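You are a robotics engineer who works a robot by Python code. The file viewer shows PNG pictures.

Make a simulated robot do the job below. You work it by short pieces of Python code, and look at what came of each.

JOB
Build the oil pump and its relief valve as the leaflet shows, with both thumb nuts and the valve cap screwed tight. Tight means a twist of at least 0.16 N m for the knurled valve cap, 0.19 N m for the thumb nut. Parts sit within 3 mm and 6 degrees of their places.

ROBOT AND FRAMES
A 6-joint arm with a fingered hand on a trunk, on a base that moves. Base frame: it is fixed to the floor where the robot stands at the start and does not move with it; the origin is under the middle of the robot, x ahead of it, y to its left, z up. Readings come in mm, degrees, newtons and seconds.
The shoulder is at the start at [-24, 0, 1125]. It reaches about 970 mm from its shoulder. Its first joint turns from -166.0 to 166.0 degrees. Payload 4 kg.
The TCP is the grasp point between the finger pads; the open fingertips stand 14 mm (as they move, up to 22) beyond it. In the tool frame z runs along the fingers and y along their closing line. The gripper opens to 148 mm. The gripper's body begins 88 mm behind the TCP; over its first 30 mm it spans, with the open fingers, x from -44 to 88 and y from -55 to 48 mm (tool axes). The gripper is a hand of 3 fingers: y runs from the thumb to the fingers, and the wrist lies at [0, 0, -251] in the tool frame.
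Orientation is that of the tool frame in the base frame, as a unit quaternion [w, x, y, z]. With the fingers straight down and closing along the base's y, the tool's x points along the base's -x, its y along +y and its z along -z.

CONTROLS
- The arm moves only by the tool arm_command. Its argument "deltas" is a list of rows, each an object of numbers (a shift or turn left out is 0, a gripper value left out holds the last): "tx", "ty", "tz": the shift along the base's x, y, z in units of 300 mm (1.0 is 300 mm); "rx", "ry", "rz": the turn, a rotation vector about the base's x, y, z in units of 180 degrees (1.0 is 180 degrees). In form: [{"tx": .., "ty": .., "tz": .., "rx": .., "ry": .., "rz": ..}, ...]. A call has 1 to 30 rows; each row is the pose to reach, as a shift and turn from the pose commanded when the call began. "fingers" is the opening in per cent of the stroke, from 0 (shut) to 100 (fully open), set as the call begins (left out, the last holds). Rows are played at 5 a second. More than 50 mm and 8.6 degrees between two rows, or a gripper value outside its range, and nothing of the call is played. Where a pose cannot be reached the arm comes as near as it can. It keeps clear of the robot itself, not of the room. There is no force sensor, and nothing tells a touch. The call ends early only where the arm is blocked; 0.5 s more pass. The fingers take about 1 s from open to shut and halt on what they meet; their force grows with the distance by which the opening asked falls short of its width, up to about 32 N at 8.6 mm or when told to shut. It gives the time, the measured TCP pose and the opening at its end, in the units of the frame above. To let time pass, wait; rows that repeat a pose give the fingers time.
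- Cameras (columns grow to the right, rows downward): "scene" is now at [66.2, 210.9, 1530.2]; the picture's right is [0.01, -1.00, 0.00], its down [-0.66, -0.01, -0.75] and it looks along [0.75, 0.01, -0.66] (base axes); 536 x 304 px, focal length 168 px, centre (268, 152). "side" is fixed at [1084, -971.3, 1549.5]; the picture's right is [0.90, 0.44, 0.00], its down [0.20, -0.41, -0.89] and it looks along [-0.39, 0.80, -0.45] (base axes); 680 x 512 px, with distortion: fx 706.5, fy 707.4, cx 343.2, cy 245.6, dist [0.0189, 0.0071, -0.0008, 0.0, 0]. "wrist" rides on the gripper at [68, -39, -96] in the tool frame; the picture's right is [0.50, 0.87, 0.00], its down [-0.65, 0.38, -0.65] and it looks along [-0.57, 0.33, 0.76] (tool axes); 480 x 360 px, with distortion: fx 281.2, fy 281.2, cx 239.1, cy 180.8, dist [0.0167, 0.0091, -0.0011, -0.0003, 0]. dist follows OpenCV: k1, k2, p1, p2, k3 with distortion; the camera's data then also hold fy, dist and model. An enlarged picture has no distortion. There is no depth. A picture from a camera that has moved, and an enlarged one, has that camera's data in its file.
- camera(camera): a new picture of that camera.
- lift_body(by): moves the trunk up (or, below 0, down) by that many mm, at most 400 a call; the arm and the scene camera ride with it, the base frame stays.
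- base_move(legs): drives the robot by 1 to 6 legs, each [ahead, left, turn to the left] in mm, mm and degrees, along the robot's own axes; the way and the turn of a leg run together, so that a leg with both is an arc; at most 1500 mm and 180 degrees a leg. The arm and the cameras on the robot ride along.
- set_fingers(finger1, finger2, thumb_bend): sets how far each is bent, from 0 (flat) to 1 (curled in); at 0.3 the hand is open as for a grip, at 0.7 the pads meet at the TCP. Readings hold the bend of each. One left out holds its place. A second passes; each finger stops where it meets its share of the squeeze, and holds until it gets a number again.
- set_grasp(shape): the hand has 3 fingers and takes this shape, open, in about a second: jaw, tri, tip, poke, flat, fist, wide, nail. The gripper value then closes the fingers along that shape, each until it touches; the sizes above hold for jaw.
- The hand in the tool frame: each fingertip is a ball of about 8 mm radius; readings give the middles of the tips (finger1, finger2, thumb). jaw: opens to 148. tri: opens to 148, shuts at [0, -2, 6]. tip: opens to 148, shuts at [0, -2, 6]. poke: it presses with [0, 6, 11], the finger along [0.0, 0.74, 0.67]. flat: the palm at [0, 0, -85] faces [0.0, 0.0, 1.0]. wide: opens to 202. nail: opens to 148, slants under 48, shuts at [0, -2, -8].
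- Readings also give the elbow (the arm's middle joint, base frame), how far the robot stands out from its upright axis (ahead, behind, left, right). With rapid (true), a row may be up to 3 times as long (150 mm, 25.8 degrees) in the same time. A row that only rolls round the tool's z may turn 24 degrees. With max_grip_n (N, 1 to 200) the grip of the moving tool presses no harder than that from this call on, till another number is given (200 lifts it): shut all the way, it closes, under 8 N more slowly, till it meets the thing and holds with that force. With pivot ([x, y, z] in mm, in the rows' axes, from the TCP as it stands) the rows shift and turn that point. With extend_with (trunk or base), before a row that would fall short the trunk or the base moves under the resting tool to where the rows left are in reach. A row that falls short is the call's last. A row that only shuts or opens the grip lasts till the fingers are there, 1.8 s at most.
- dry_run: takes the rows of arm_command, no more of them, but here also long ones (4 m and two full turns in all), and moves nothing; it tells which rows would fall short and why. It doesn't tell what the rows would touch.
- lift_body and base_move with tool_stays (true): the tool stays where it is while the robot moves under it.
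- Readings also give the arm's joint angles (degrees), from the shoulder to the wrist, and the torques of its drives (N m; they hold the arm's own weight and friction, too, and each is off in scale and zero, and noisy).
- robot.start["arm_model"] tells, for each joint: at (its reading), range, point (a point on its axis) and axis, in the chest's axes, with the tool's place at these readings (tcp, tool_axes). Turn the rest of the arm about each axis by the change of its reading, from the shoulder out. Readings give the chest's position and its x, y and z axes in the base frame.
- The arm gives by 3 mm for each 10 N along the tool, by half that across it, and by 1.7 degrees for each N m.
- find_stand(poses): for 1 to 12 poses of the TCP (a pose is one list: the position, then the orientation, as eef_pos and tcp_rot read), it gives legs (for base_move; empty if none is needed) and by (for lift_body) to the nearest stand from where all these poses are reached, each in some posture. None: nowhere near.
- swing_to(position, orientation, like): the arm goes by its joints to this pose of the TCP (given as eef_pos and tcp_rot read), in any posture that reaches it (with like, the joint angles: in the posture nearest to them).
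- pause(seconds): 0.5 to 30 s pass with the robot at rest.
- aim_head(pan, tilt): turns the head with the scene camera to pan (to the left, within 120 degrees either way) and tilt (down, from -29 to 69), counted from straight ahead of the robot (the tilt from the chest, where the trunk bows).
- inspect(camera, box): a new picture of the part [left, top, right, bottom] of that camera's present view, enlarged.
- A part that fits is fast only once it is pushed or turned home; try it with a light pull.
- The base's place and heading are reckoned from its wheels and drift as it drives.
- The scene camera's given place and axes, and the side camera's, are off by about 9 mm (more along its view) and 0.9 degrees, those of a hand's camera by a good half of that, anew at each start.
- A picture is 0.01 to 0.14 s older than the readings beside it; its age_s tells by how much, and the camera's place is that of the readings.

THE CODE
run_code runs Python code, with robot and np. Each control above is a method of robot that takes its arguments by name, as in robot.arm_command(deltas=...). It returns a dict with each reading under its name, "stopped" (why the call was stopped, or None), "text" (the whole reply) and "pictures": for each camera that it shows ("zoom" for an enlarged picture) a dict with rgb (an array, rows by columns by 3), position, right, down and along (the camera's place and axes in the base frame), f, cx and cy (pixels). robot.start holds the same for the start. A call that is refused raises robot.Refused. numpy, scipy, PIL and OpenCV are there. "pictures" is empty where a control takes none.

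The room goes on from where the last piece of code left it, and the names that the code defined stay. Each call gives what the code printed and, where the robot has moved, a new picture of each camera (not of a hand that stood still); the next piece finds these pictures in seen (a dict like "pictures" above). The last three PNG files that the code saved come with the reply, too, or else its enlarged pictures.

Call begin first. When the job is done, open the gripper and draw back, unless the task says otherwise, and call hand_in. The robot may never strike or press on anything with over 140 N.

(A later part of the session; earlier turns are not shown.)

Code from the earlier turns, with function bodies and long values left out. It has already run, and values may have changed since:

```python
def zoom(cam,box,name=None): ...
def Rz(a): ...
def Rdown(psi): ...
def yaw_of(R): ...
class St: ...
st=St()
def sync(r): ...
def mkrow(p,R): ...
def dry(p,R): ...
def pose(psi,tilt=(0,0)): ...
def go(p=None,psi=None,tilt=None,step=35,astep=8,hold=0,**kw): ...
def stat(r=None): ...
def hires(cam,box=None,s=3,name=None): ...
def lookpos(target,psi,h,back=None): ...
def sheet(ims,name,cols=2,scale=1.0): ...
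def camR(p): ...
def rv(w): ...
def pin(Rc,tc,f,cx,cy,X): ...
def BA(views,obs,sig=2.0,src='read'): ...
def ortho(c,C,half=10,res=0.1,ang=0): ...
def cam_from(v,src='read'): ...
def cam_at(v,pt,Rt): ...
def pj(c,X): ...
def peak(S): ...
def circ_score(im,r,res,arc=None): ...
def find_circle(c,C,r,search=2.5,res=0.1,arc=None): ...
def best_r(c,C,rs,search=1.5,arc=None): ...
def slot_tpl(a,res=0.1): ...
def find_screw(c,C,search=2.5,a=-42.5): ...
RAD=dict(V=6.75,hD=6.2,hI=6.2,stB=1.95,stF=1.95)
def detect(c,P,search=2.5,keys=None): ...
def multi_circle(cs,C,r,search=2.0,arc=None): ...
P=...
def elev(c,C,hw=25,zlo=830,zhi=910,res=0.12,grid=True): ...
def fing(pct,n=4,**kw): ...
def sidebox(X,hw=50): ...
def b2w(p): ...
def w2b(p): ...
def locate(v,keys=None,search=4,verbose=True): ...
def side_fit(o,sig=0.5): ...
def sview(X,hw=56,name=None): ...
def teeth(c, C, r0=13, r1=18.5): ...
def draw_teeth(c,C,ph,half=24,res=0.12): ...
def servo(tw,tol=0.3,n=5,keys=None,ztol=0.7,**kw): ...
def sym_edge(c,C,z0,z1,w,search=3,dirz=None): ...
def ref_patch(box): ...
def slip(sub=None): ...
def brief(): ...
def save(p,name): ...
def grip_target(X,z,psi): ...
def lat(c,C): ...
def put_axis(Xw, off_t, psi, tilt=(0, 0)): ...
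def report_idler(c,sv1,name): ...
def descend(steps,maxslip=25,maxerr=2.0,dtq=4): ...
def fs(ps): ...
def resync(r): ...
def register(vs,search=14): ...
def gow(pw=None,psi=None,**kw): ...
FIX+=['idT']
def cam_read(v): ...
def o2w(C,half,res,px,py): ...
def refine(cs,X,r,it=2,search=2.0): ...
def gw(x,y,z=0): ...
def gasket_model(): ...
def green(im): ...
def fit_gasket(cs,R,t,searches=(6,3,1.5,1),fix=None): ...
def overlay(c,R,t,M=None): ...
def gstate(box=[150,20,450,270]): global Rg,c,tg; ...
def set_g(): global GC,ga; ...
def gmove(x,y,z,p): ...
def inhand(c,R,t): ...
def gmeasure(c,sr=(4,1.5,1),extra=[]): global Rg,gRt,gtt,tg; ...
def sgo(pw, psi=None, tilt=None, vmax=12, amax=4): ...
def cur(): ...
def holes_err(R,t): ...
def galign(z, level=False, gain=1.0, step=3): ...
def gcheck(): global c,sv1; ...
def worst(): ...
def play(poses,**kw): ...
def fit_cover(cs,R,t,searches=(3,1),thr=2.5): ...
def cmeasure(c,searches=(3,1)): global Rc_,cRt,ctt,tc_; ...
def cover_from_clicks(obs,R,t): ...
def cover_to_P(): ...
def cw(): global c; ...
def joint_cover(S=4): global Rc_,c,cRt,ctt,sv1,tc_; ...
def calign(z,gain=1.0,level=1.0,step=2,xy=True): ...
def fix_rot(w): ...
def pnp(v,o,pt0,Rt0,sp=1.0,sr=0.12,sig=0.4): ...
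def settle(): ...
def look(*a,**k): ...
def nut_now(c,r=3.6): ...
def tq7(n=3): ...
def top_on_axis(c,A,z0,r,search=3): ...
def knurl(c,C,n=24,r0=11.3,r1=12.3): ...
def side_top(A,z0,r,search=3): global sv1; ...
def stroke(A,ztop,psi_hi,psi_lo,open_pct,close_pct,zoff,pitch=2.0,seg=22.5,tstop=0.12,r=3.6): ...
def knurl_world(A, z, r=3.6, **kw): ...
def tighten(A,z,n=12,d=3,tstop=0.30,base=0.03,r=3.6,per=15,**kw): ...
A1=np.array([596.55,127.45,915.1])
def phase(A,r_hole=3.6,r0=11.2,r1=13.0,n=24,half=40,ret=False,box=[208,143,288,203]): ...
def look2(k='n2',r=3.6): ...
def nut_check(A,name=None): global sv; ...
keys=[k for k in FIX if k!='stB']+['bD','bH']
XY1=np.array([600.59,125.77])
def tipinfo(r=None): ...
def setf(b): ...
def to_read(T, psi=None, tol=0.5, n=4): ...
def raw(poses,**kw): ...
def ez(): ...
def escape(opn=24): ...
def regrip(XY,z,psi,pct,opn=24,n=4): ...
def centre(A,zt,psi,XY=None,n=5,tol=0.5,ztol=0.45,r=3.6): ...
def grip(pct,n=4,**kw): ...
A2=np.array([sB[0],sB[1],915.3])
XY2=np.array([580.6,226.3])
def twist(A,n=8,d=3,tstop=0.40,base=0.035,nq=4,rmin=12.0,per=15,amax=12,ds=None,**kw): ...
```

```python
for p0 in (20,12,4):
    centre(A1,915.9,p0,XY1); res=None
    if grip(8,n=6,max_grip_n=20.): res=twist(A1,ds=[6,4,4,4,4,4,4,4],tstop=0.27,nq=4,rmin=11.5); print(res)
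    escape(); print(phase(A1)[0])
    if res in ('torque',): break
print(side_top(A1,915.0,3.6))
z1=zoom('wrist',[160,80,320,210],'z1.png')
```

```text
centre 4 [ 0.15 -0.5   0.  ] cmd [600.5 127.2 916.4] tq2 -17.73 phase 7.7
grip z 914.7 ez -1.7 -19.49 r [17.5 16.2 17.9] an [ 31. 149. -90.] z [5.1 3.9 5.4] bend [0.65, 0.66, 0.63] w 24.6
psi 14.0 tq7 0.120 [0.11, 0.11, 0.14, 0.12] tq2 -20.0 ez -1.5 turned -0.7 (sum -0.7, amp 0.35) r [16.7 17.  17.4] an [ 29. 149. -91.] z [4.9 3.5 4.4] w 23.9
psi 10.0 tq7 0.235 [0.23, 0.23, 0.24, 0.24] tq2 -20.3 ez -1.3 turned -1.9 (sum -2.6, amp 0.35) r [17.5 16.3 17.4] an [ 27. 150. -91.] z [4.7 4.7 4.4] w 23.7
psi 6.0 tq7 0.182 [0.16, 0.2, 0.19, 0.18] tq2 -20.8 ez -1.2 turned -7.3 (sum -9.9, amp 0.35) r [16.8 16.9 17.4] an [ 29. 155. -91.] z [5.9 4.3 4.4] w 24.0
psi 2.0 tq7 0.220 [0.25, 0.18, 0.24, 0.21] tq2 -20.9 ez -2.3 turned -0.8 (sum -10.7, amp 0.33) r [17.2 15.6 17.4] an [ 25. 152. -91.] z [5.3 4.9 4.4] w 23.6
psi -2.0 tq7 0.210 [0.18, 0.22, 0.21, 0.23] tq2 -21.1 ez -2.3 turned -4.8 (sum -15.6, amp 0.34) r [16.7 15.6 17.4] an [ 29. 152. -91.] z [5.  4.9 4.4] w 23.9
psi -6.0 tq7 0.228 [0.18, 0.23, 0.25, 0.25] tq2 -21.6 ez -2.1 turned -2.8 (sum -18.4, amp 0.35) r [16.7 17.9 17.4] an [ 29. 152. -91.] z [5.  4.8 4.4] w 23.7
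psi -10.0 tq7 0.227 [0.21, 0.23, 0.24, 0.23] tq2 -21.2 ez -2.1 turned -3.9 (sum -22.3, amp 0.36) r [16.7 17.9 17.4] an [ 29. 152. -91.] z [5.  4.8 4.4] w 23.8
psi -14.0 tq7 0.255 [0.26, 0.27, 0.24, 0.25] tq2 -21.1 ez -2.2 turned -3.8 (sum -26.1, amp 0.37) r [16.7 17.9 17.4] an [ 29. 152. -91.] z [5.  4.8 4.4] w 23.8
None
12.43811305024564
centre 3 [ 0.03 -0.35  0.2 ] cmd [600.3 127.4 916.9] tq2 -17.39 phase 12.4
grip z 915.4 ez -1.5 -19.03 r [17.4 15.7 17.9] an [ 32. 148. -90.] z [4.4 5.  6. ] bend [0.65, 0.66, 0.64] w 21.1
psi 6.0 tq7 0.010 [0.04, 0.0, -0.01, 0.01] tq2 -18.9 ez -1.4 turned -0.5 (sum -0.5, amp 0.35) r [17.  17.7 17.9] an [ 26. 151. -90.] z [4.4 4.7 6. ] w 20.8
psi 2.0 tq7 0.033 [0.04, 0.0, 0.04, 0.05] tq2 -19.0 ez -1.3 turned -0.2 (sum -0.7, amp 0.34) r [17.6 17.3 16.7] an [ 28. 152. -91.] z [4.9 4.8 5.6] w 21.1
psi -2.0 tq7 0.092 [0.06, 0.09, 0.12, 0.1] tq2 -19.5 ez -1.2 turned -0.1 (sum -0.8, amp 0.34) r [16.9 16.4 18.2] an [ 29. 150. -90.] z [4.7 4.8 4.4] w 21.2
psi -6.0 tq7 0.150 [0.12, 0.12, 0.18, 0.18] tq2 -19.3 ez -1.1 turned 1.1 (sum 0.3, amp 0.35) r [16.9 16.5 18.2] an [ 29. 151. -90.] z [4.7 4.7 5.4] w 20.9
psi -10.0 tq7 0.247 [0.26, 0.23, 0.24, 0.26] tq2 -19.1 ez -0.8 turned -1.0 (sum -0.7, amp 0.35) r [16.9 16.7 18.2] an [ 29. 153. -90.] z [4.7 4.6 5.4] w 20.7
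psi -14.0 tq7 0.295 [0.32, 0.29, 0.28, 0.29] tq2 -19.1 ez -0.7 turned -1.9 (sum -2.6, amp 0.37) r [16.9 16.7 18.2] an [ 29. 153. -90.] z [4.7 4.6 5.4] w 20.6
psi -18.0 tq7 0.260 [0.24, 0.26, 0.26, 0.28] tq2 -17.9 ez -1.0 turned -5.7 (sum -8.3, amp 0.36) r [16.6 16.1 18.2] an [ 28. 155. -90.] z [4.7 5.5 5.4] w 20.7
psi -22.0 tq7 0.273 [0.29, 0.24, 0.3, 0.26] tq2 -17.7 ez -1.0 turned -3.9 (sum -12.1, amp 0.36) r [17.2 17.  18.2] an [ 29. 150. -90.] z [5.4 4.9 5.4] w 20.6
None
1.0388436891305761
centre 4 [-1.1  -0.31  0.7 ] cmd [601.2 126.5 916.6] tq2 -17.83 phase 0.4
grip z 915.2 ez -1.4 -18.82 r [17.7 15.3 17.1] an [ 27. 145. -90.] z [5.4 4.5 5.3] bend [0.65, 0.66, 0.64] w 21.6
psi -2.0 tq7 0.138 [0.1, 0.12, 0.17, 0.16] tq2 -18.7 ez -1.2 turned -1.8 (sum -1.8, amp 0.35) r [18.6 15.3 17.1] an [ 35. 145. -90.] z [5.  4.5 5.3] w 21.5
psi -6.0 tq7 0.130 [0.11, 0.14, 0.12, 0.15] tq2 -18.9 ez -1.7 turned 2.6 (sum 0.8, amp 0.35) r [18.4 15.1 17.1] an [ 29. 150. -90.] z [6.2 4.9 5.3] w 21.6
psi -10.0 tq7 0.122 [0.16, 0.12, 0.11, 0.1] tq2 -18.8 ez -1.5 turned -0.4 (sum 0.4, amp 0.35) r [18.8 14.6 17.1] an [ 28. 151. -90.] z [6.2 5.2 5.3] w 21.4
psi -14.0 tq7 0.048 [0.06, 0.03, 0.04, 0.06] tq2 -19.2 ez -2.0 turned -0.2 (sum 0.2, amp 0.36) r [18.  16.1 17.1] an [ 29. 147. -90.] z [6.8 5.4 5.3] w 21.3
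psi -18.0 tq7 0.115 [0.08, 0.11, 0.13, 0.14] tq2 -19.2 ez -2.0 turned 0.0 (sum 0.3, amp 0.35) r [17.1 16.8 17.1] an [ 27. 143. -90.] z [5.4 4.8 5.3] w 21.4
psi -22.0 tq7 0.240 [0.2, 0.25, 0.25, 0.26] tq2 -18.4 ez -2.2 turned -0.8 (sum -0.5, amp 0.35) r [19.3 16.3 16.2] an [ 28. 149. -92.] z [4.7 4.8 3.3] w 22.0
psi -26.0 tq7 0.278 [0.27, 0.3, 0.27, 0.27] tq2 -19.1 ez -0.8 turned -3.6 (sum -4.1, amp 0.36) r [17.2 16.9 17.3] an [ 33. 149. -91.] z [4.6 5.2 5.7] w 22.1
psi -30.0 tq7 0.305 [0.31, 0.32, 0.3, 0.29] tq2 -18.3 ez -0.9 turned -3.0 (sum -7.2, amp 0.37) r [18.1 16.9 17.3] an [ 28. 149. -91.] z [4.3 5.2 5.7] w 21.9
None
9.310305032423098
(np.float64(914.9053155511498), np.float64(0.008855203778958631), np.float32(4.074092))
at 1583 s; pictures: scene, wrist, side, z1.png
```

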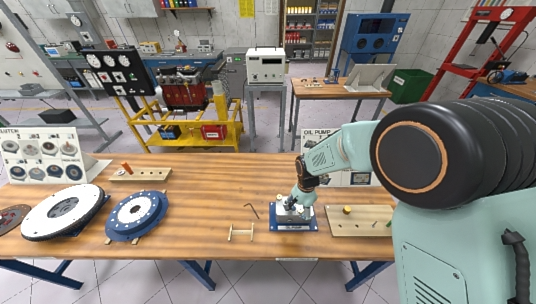

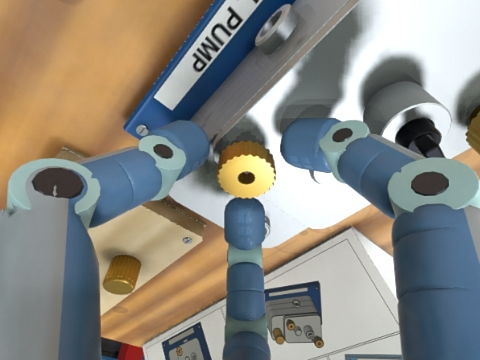

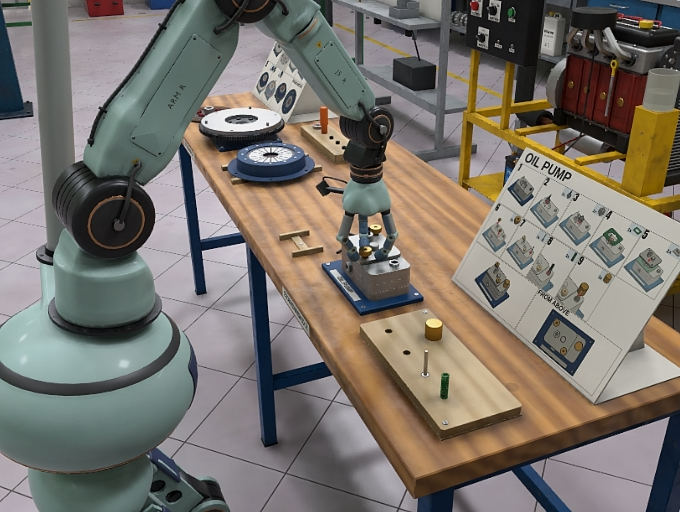

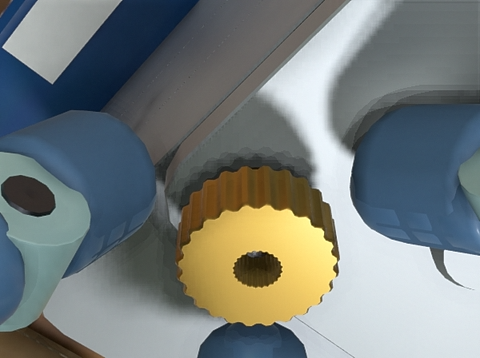

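```python
for dt in (1,4,10,20,30,30):
    st.r=robot.pause(seconds=dt); print(st.r['time'],phase(A1)[:2])
```

```text
1584.4 (np.float64(9.332321317500785), np.float64(0.37069728920914136))
1588.4 (np.float64(9.314422448556375), np.float64(0.3695168753802646))
1598.4 (np.float64(9.329006620457498), np.float64(0.37056645588119475))
1618.4 (np.float64(9.319762662487637), np.float64(0.36944659259024504))
1648.4 (np.float64(9.330539141062172), np.float64(0.36972616117780066))
1678.4 (np.float64(9.33319511026182), np.float64(0.369372874186948))
at 1678 s; pictures: scene, wrist, side, 4344_zoom.png, 4346_zoom.png, 4348_zoom.png
```

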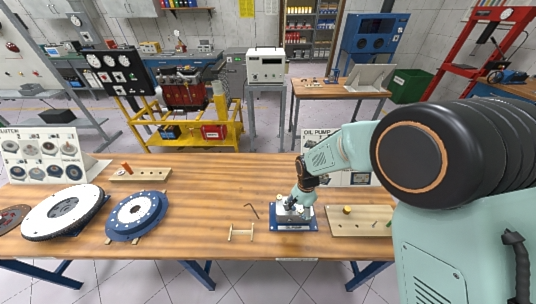

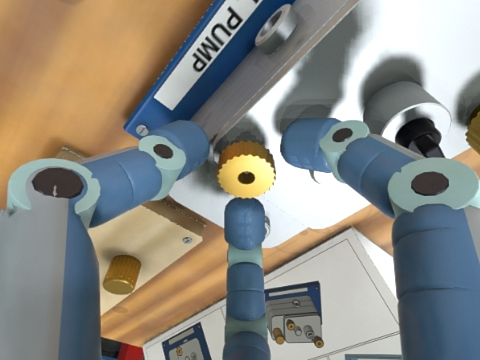

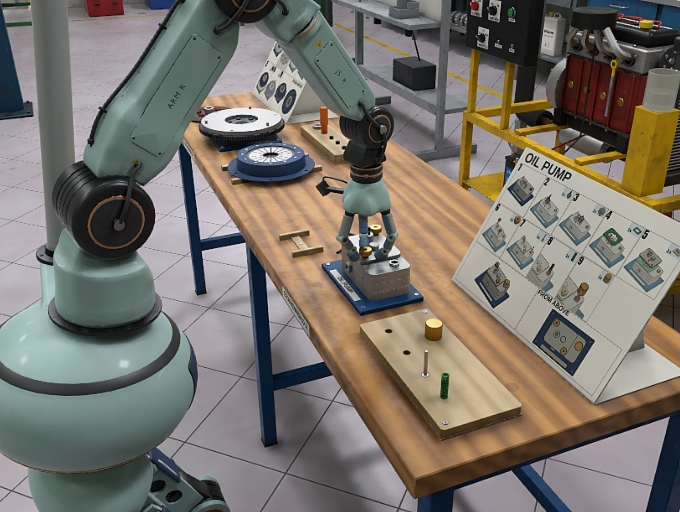

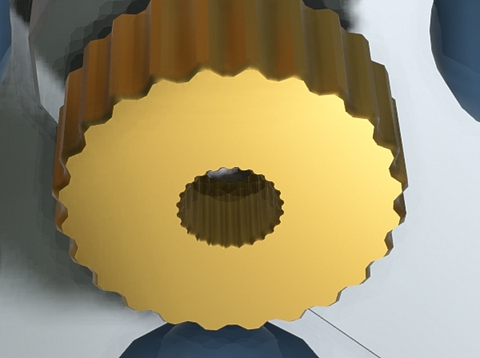

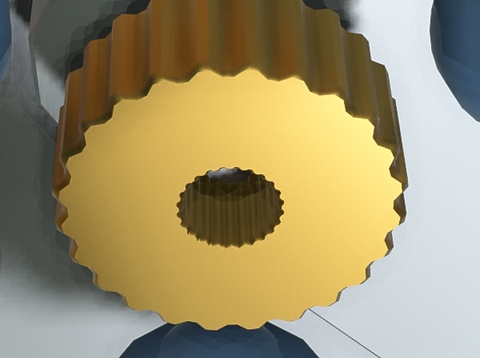

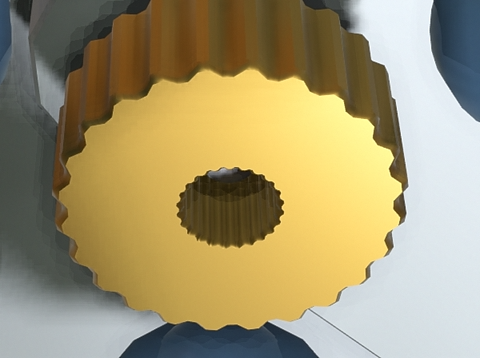

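```python
for p0 in (18,10):
    centre(A1,916.0,p0,XY1); res=None
    if grip(8,n=6,max_grip_n=21.): res=twist(A1,ds=[6,4,4,4,4,4,4,4],tstop=0.295,nq=4,rmin=11.5); print(res)
    escape(); print(phase(A1)[0])
    if res in ('torque',): break
print(side_top(A1,915.0,3.6))
go(st.p+[0,0,12],step=5); go(st.p+[0,0,40],step=15)
sgo([A2[0],A2[1],965],psi=57,vmax=20); sgo([A2[0],A2[1],930],vmax=15)
for p0 in (72,66):
    centre(A2,916.1,p0,XY2); res=None
    if grip(8,n=6,max_grip_n=20.): res=twist(A2,ds=[6,4,4,4,4,4,3],tstop=0.28,nq=4,rmin=11.5); print(res)
    escape(); print(phase(A2)[0])
    if res in ('torque',None): break
z1=zoom('wrist',[160,80,320,210],'z1.png')
```

```text
centre 2 [-0.16 -0.34  0.2 ] cmd [599.3 126.4 916.7] tq2 -17.93 phase 9.3
grip z 913.4 ez -3.3 -18.9 r [17.6 17.4 17. ] an [ 30. 152. -91.] z [5.3 5.4 5. ] bend [0.65, 0.66, 0.64] w 22.6
psi 12.0 tq7 -0.005 [0.0, -0.03, -0.01, 0.02] tq2 -18.7 ez -3.4 turned 0.1 (sum 0.1, amp 0.35) r [16.7 16.3 17. ] an [ 27. 147. -91.] z [4.8 5.4 5. ] w 23.0
psi 8.0 tq7 0.103 [0.1, 0.09, 0.1, 0.12] tq2 -18.7 ez -3.4 turned -0.6 (sum -0.4, amp 0.35) r [16.8 16.3 17. ] an [ 25. 147. -91.] z [4.8 5.4 5. ] w 23.0
psi 4.0 tq7 0.193 [0.22, 0.18, 0.17, 0.2] tq2 -18.7 ez -3.3 turned -1.0 (sum -1.4, amp 0.35) r [17.  16.1 16.9] an [ 27. 158. -91.] z [5.4 5.2 3.9] w 23.4
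psi 0.0 tq7 0.285 [0.27, 0.3, 0.31, 0.26] tq2 -19.1 ez -3.1 turned -0.1 (sum -1.5, amp 0.35) r [17.  17.  16.9] an [ 27. 153. -91.] z [5.4 5.3 3.9] w 23.4
psi -4.0 tq7 0.302 [0.31, 0.3, 0.3, 0.3] tq2 -18.7 ez -3.0 turned -0.5 (sum -2.1, amp 0.34) r [17.  17.  16.9] an [ 27. 153. -91.] z [5.4 5.3 3.9] w 23.5
psi -8.0 tq7 0.315 [0.3, 0.33, 0.34, 0.29] tq2 -19.0 ez -2.9 turned -2.6 (sum -4.7, amp 0.34) r [17.1 18.  16.9] an [ 30. 150. -91.] z [4.5 5.1 3.9] w 23.4
psi -12.0 tq7 0.338 [0.37, 0.32, 0.32, 0.34] tq2 -19.2 ez -2.9 turned -5.4 (sum -10.1, amp 0.36) r [17.1 16.3 16.9] an [ 30. 150. -91.] z [4.5 5.1 3.9] w 23.4
torque
0.27565329342265227
(np.float64(915.0294395853218), np.float64(0.08336410601096274), np.float32(8.135649))
centre 4 [-0.24 -0.89  0.1 ] cmd [581.  227.5 917.7] tq2 -20.46 phase 9.3
grip z 916.2 ez -1.5 -21.78 r [18.1 16.5 17. ] an [ 26. 148. -90.] z [3.8 4.  3.5] bend [0.65, 0.66, 0.63] w 25.6
psi 66.0 tq7 0.158 [0.18, 0.1, 0.16, 0.19] tq2 -22.1 ez -0.8 turned -0.5 (sum -0.5, amp 0.35) r [17.8 16.2 18.5] an [ 37. 150. -91.] z [4.7 4.4 4.1] w 25.1
psi 62.0 tq7 0.095 [0.07, 0.1, 0.11, 0.1] tq2 -21.0 ez -0.9 turned -0.1 (sum -0.7, amp 0.35) r [18.3 15.7 18.5] an [ 32. 155. -91.] z [4.8 4.  4.1] w 25.0
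psi 58.0 tq7 0.007 [0.01, 0.03, -0.02, 0.01] tq2 -21.4 ez -0.9 turned 0.3 (sum -0.3, amp 0.35) r [18.3 15.2 18.5] an [ 26. 147. -91.] z [5.1 4.2 4.1] w 25.3
psi 54.0 tq7 0.020 [0.03, 0.01, 0.05, -0.01] tq2 -22.1 ez -2.3 turned -0.2 (sum -0.5, amp 0.35) r [17.8 16.7 18.4] an [ 29. 149. -91.] z [5.1 5.2 3.8] w 25.1
psi 50.0 tq7 0.083 [0.06, 0.08, 0.05, 0.14] tq2 -21.8 ez 0.3 turned -0.2 (sum -0.7, amp 0.37) r [17.7 15.3 17. ] an [ 25. 151. -92.] z [3.7 3.3 4.2] w 25.2
psi 46.0 tq7 0.182 [0.18, 0.17, 0.17, 0.21] tq2 -21.4 ez 0.3 turned -0.4 (sum -1.1, amp 0.36) r [17.7 16.1 17. ] an [ 23. 151. -92.] z [3.8 4.8 4.2] w 25.1
psi 43.0 tq7 0.270 [0.29, 0.25, 0.27, 0.27] tq2 -21.6 ez 0.3 turned -0.3 (sum -1.4, amp 0.36) r [17.7 16.1 17.4] an [ 23. 151. -90.] z [3.8 4.8 4.1] w 25.2
None
8.581145367986466
at 1731 s; pictures: scene, wrist, side, z1.png
```

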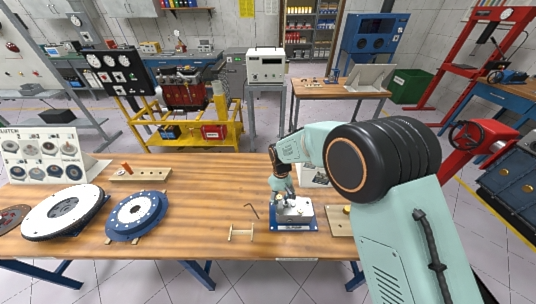

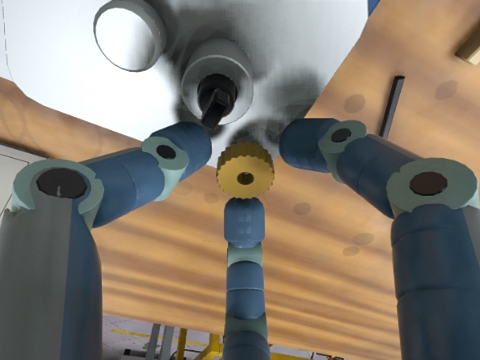

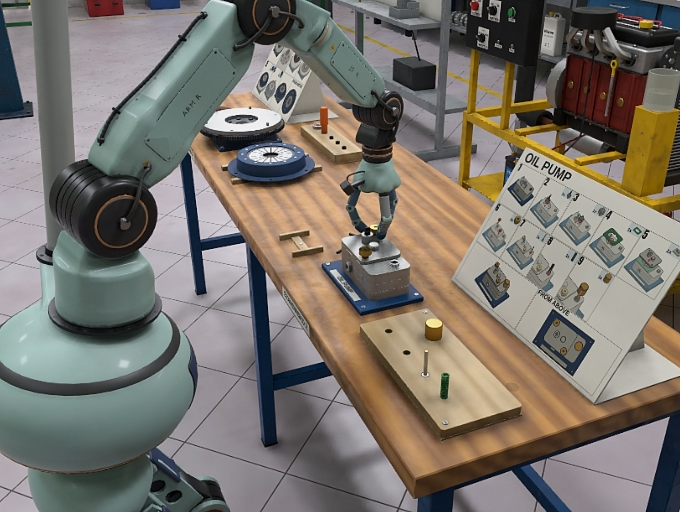

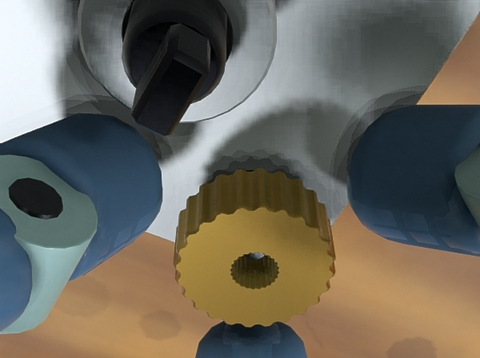

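```python
go(psi=57); go(st.p+[0,0,12],step=5); go(st.p+[0,0,45],step=15)
V=P['V'].copy()
sgo([V[0]-25,V[1]-15,985],psi=10,vmax=25)
a=hires('side',[455,190,600,310],6,'leaf.png')
c=look(keys); save(c,'w.png')
```

```text
tool [631.1  118.33 981.47] -cmd [-0.84  1.12 -2.52] rot [-0.3  -0.21 -0.61] sd [0.13 0.27 0.17] {'tBL': 0.7, 'V': 0.9, 'cap': 0.5, 'tD': 0.4, 'bH': 0.4}
at 1738 s; pictures: scene, wrist, side, leaf.png, w.png
```

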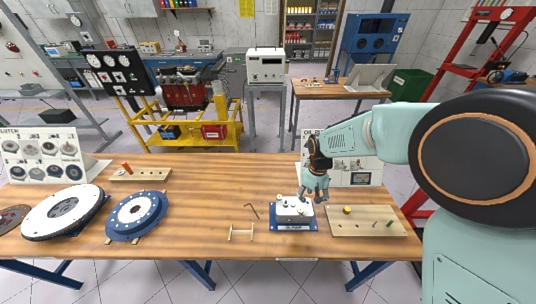

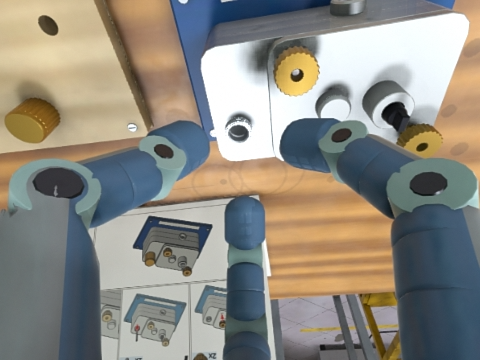

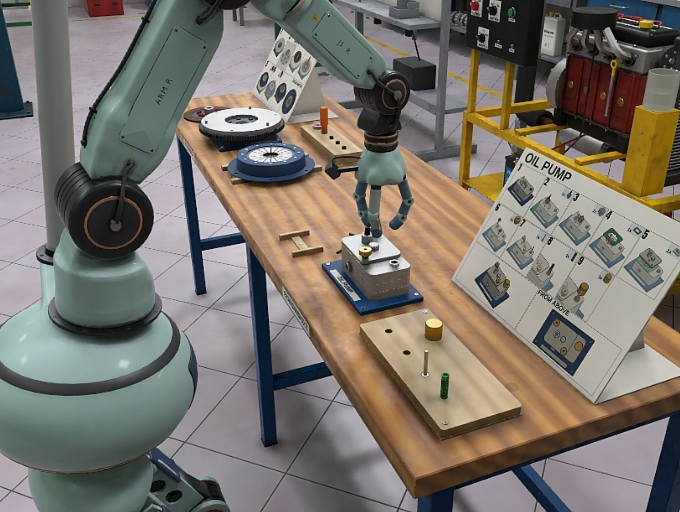

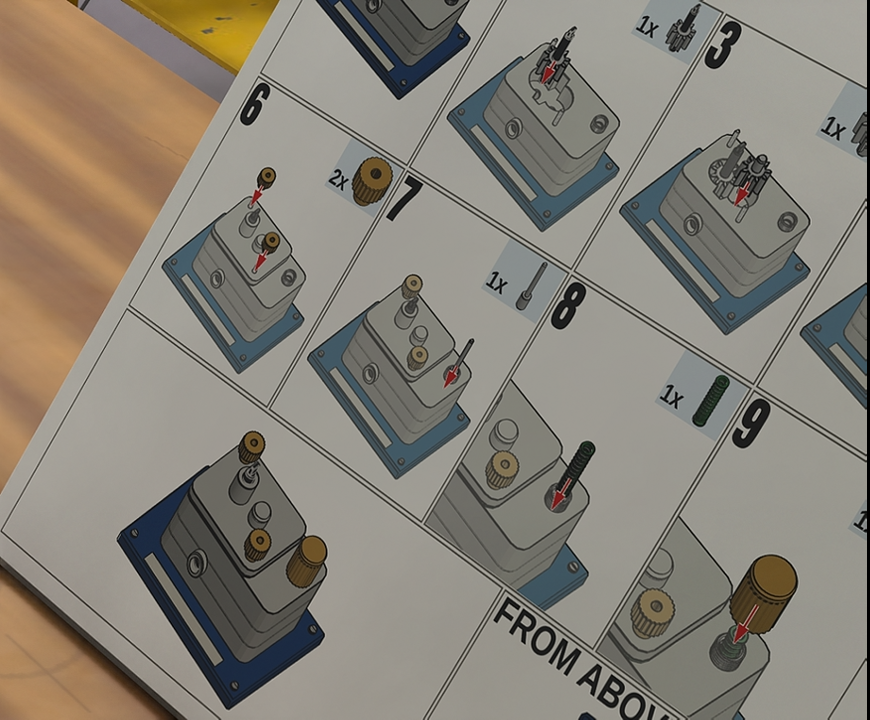

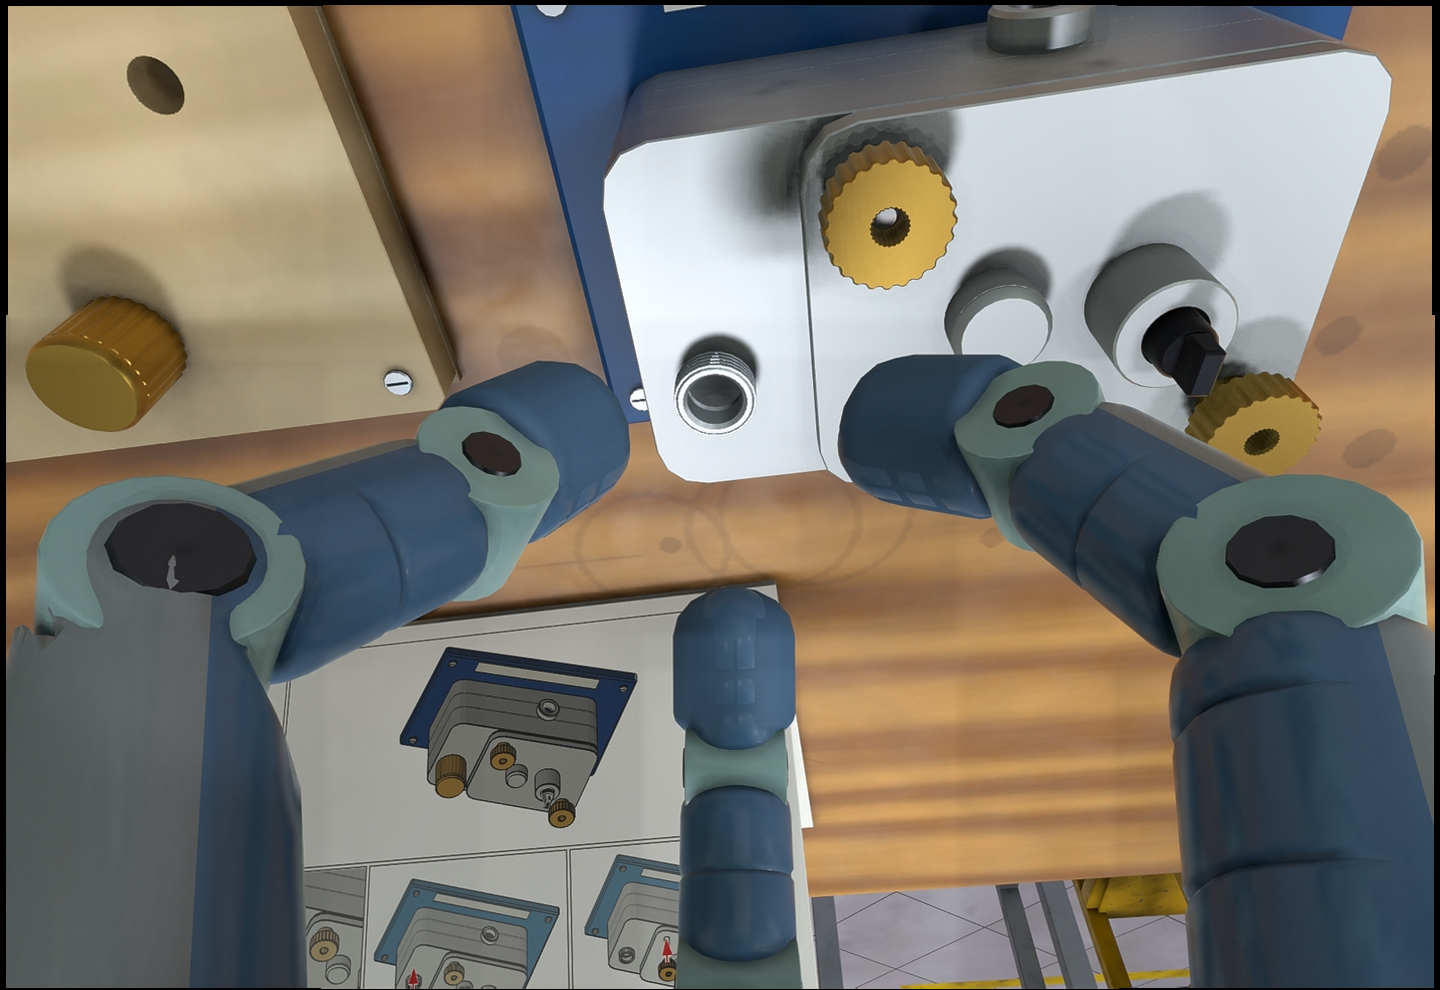

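```python
for k,A in (('N1',A1),('N2',A2)):
    P[k]=np.array([A[0],A[1],915.0]); RAD[k]=3.6
FIX=[k for k in FIX if k!='stB']+['N1','N2']; keys=list(FIX); print(keys)
c=look(keys)
BIAS=np.array([-1.5,1.0,-1.5])
pl=P['pl'].copy()
sgo([pl[0],pl[1],985],psi=-42,vmax=30,amax=5)
sgo([pl[0],pl[1],915],vmax=20)
fing(16,n=3)
c=look(keys); save(c,'w.png')
sv=sview(pl+[0,0,-15],40,'s.png')
```

```text
['sBL', 'sBR', 'sFL', 'sFR', 'tBL', 'tFR', 'V', 'cap', 'pl', 'sp', 'tD', 'tI', 'N1', 'N2']
tool [630.41 117.25 981.99] -cmd [-1.53  0.04 -2.  ] rot [ 0.01 -0.28 -0.39] sd [0.1  0.13 0.1 ] {'tBL': 0.4, 'V': 0.5, 'cap': 0.3, 'tD': 0.2, 'N1': 0.2, 'N2': 0.2}
tool [ 798.12 -103.41  913.97] -cmd [-2.79 -1.37 -2.53] rot [-0.17 -0.33 -0.43] sd [0.11 0.1  0.12] {'cap': 0.0, 'pl': 0.2, 'sp': 0.2}
at 1746 s; pictures: scene, wrist, side, w.png, s.png
```

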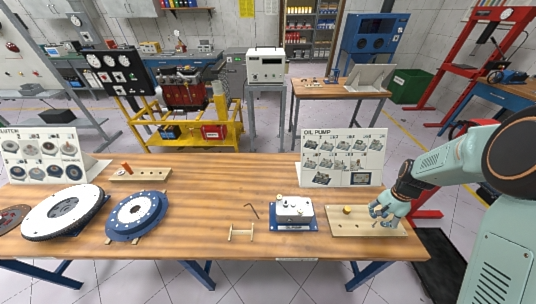

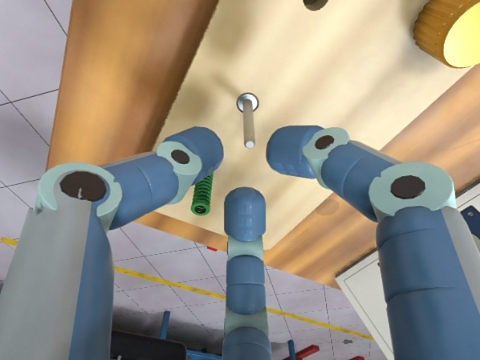

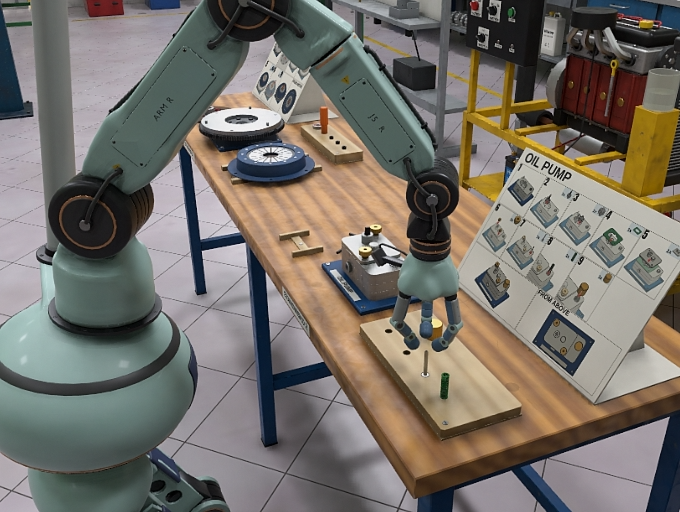

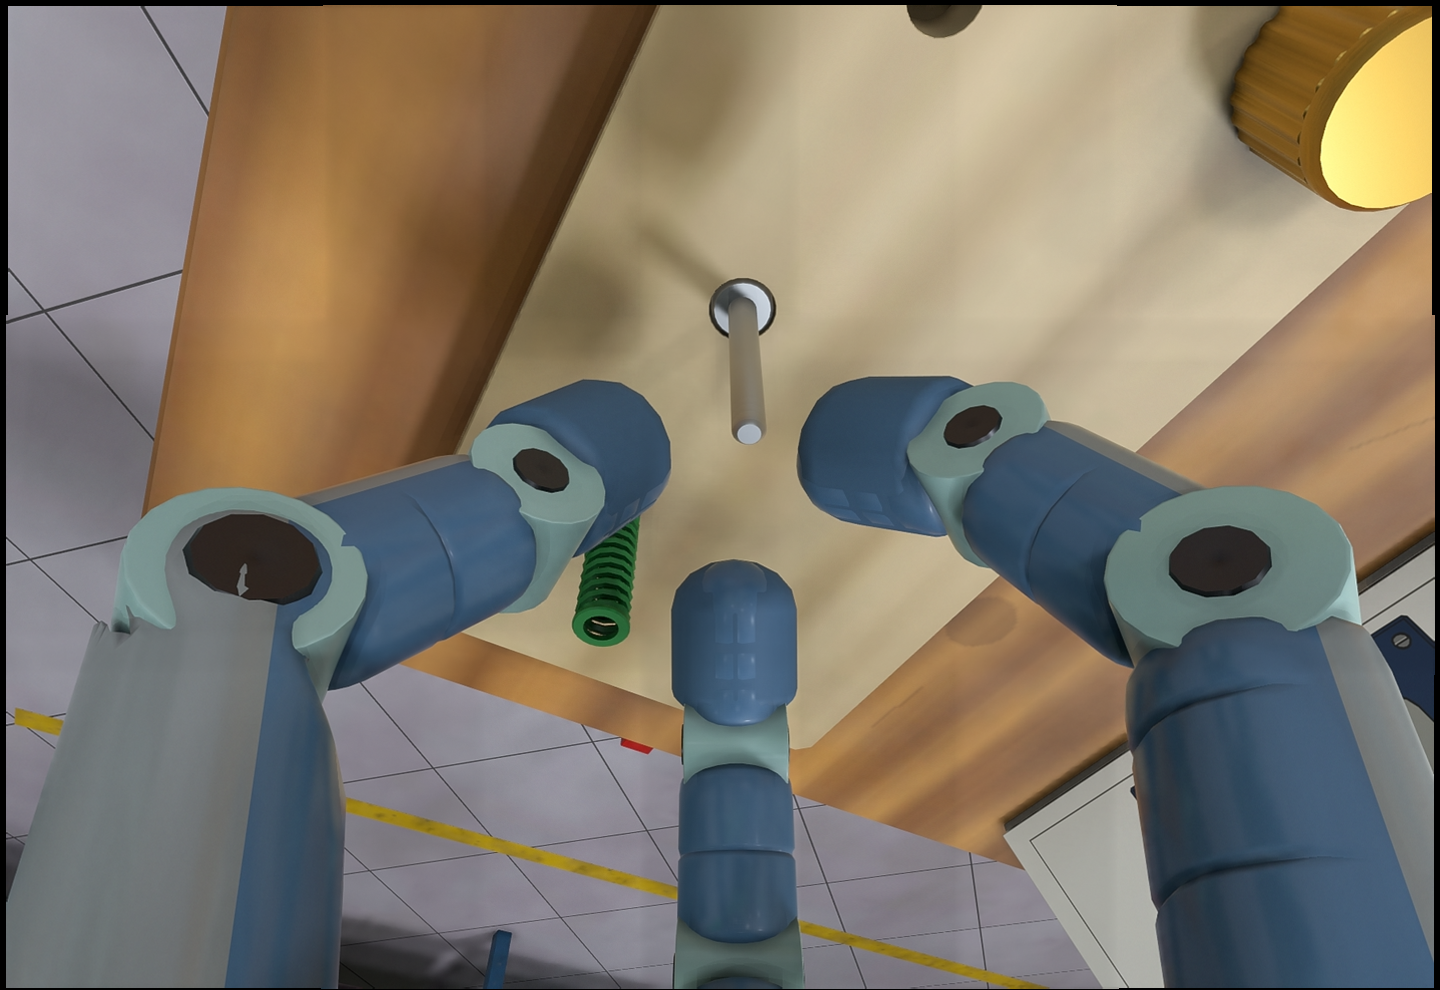

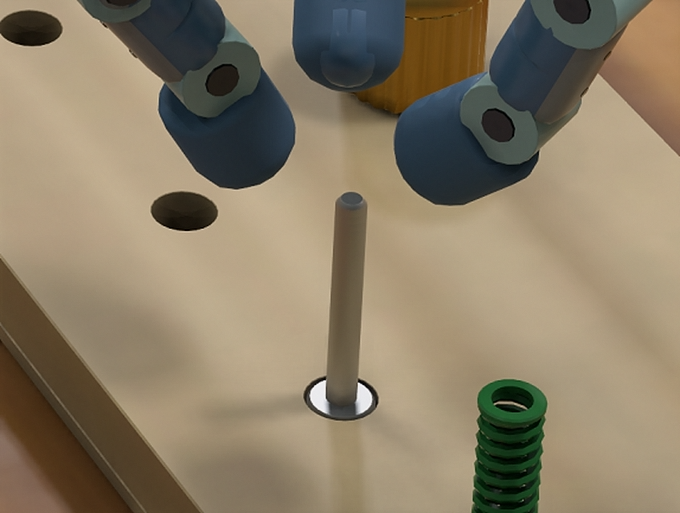

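```python
go(st.p+Rz(-st.Wy)@np.r_[(pl-c['tool'][0])[:2],-18],step=6,hold=1)
def centre2(A,zt,r,n=5,tol=0.4,ztol=0.6):
    for i in range(n):
        settle(); v=dict(zoom('wrist',[200,130,290,210])); v['read']=st.r; cc=cam_read(v)
        X,s=find_circle(cc,A,r,4.5); e=np.r_[(X-cc['tool'][0])[:2],zt-st.r['eef_pos'][2]]
        if np.linalg.norm(e[:2])<tol and abs(e[2])<ztol: break
        if i<n-1: go(st.p+e*0.85,step=4,hold=1)
    print('centre',i,e.round(2),'score %.1f'%s,'cmd',st.p.round(1),'tq2',st.r['joint torques'][1])
centre2(pl,890,1.95,n=3)
centre2(pl,883.8,1.95)
sv0=sview(pl+[0,0,-15],35)
grip(9,n=3,max_grip_n=8.)
grip(0,n=8,max_grip_n=8.)
sv=sview(pl+[0,0,-15],35); sheet([sv0,sv],'s.png')
z1=zoom('wrist',[180,90,310,210],'z1.png')
```

```text
centre 2 [-0.23 -0.31  0.7 ] score 5.6 cmd [ 803.2 -102.1  890.5] tq2 -18.54
centre 2 [-0.24 -0.21 -0.1 ] score 5.8 cmd [ 803.1 -102.6  884.9] tq2 -18.58
grip z 883.9 ez -1.0 -18.68 r [15.5 15.2 14.8] an [ 32. 153. -92.] z [6.  5.5 6.1] bend [0.66, 0.66, 0.66] w 14.4
grip z 883.8 ez -1.1 -18.62 r [9.1 9.4 8.2] an [ 28. 152. -86.] z [5.8 5.9 5.1] bend [0.7, 0.7, 0.69] w 3.0
at 1757 s; pictures: scene, wrist, side, s.png, z1.png
```

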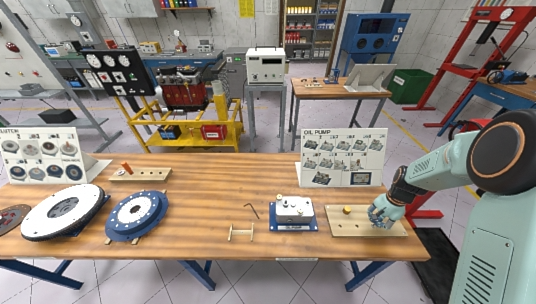

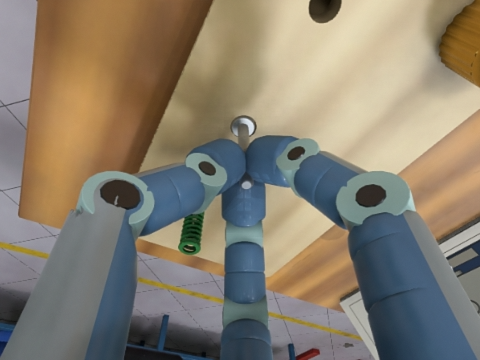

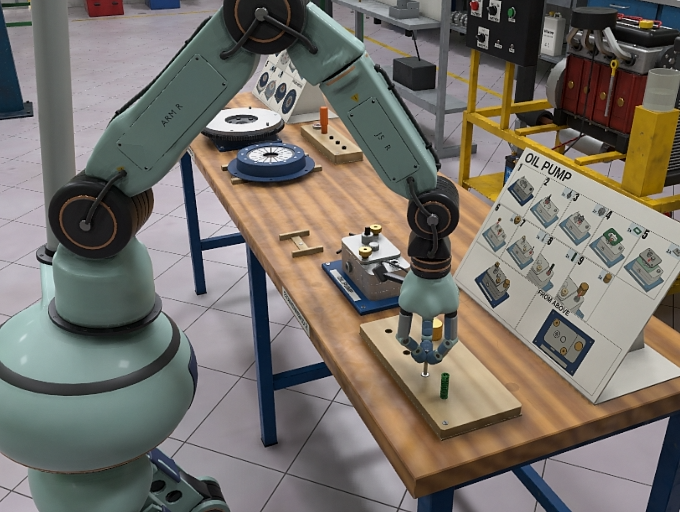

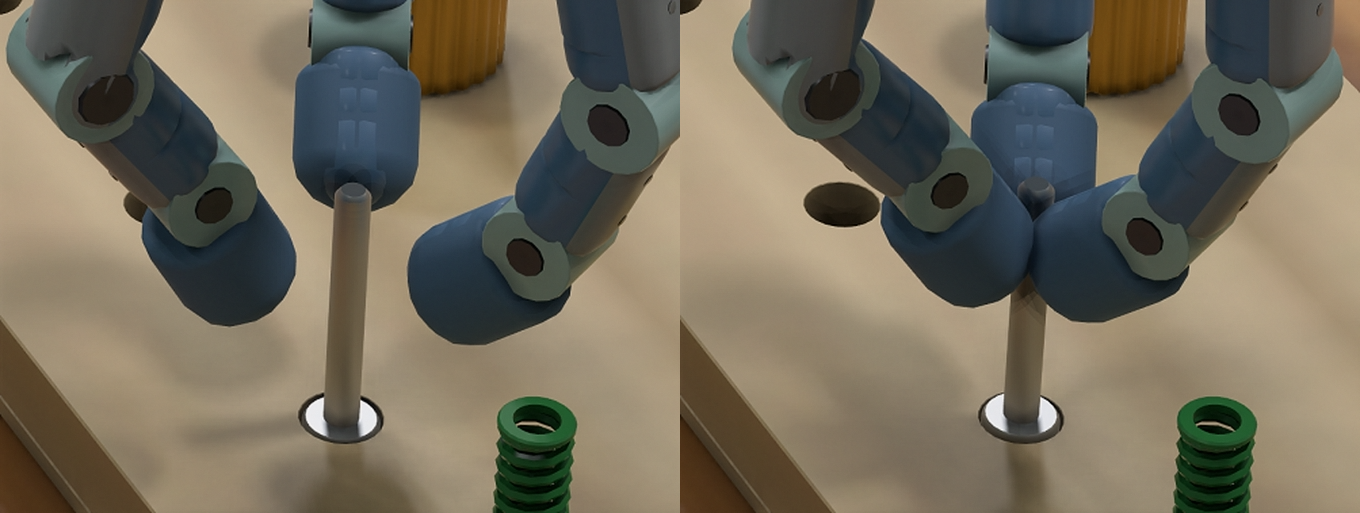

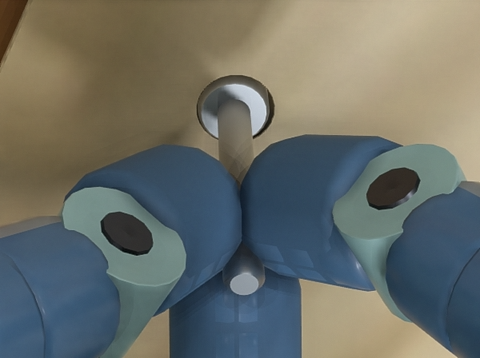

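```python
FIX.remove('pl'); keys=list(FIX)
ref_patch([215,160,275,205]); st.sub=(200,150,290,240)
for dz in (3,4,5,6,8,12):
    go(st.p+[0,0,dz],step=2.5); brief(); print(slip(),tipinfo())
c=look(keys)
sv=sview(c['tool'][0]+[0,0,-30],35,'s.png')
z1=zoom('wrist',[180,90,310,210],'z1.png')
```

```text
z cmd 887.9 err [-1.78 -0.11 -0.41] tq [0.89, -18.78, 0.21, -4.42, -0.05, 0.05, 0.03] w 3.0 [-0.88  1.02  1.  ] r [9.1 9.4 8.2] an [ 28. 152. -86.] z [5.8 5.9 5.1] bend [0.7, 0.7, 0.69] w 3.0
z cmd 891.9 err [-0.78  0.89 -0.41] tq [1.08, -18.26, 0.14, -4.83, 0.01, 0.08, 0.04] w 3.0 [-0.53  0.45  0.99] r [9.1 9.4 8.2] an [ 28. 152. -86.] z [5.8 5.9 5.1] bend [0.7, 0.7, 0.69] w 3.0
z cmd 896.9 err [-2.08 -0.01 -3.01] tq [1.18, -18.48, 0.17, -4.69, 0.03, 0.07, 0.04] w 3.0 [-0.35  0.39  0.99] r [9.1 9.4 8.2] an [ 28. 152. -86.] z [5.8 5.9 5.1] bend [0.7, 0.7, 0.69] w 3.0
z cmd 902.9 err [-0.38  0.69 -0.81] tq [1.0, -18.25, 0.08, -4.98, 0.01, 0.1, 0.04] w 3.0 [1.24 0.17 1.  ] r [9.1 9.4 8.2] an [ 28. 152. -86.] z [5.8 5.9 5.1] bend [0.7, 0.7, 0.69] w 3.0
z cmd 910.9 err [-1.28  0.29 -1.11] tq [1.19, -18.06, 0.0, -5.22, 0.0, 0.08, 0.03] w 3.0 [-0.26 -0.97  1.  ] r [8.4 9.4 8.2] an [ 20. 152. -86.] z [5.8 5.9 5.1] bend [0.7, 0.7, 0.69] w 3.0
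z cmd 922.9 err [-1.08 -0.21 -1.01] tq [1.18, -17.42, 0.2, -5.36, 0.02, 0.09, 0.02] w 3.0 [0.05 1.71 1.  ] r [8.8 9.4 8.2] an [ 28. 152. -86.] z [5.1 5.9 5.1] bend [0.7, 0.7, 0.69] w 3.0
few features ['cap']
at 1763 s; pictures: scene, wrist, side, s.png, z1.png
```

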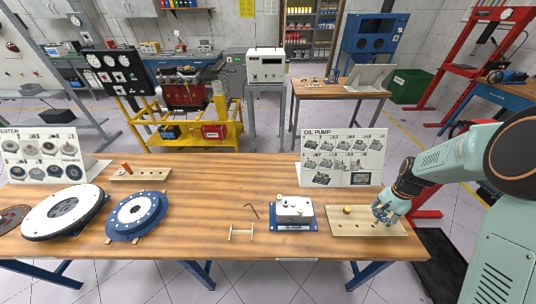

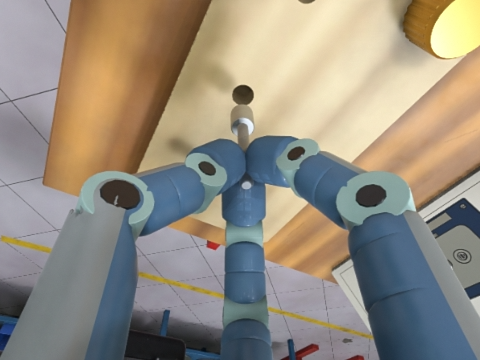

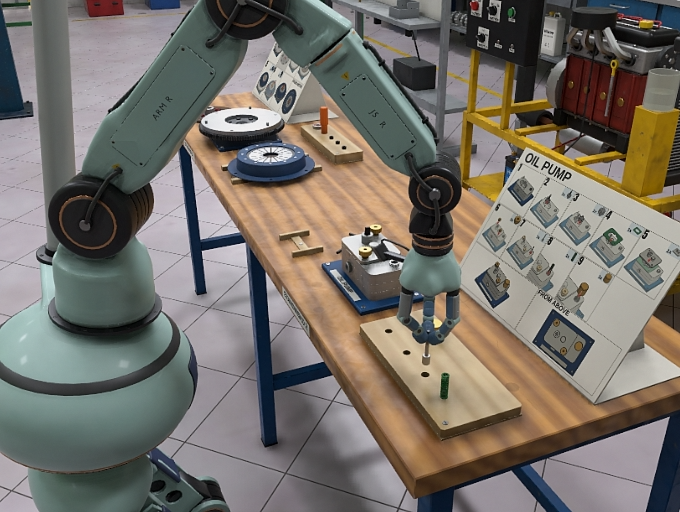

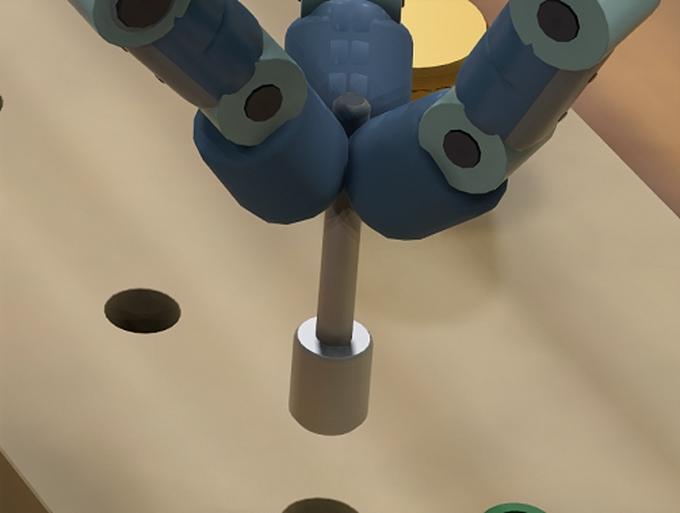

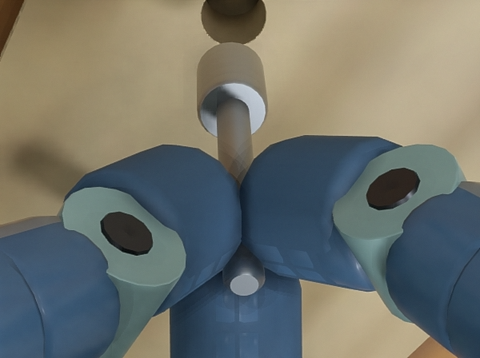

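```python
sgo([pl[0],pl[1],990],vmax=15)
sgo([V[0],V[1],990],vmax=20); print(slip(),tipinfo())
sgo([V[0],V[1],968],vmax=8)
c=look(keys); pt,Rt=c['tool']
sv=sview(np.r_[V[:2],930],36,'s.png')
Xt,e=refine([c,sv],pt+[0,0,2],1.95,it=3,search=3); print('stem top',Xt,e,Rt.T@(Xt-pt))
Xh,e=refine([c,sv],Xt+[0,0,-46],6.1,it=3,search=3); print('head top',Xh,e,Rt.T@(Xh-pt))
for cc in (c,sv): print(sym_edge(cc,np.r_[V[:2],915],Xh[2]-16,Xh[2]-9,6.2))
e1=elev(c,np.r_[V[:2],915],15,885,935,0.1); e2=elev(sv,np.r_[V[:2],915],15,885,935,0.1); sheet([e1,e2],'e.png')
z1=zoom('wrist',[180,60,310,210],'z1.png')
```

```text
[-8.14  4.52  0.99] r [9.5 8.8 9. ] an [ 28. 154. -96.] z [4.6 5.2 4.7] bend [0.7, 0.7, 0.69] w 3.7
tool [655.64 133.14 967.58] -cmd [-0.93  0.92 -1.92] rot [-0.08  0.35 -0.44] sd [0.31 0.3  0.54] {'sFR': 0.1, 'tD': 0.1}
stem top [655.6  132.9  970.03] [0.09 0.09] [-0.12 -0.22 -2.45]
head top [655.24 132.54 924.06] [0.09 0.09] [-0.26 -0.49 43.52]
(0.56, 6.45, array([-0.18, -0.98,  0.  ]))
(-0.4, 6.45, array([0.94, 0.35, 0.  ]))
at 1771 s; pictures: scene, wrist, side, s.png, e.png, z1.png
```

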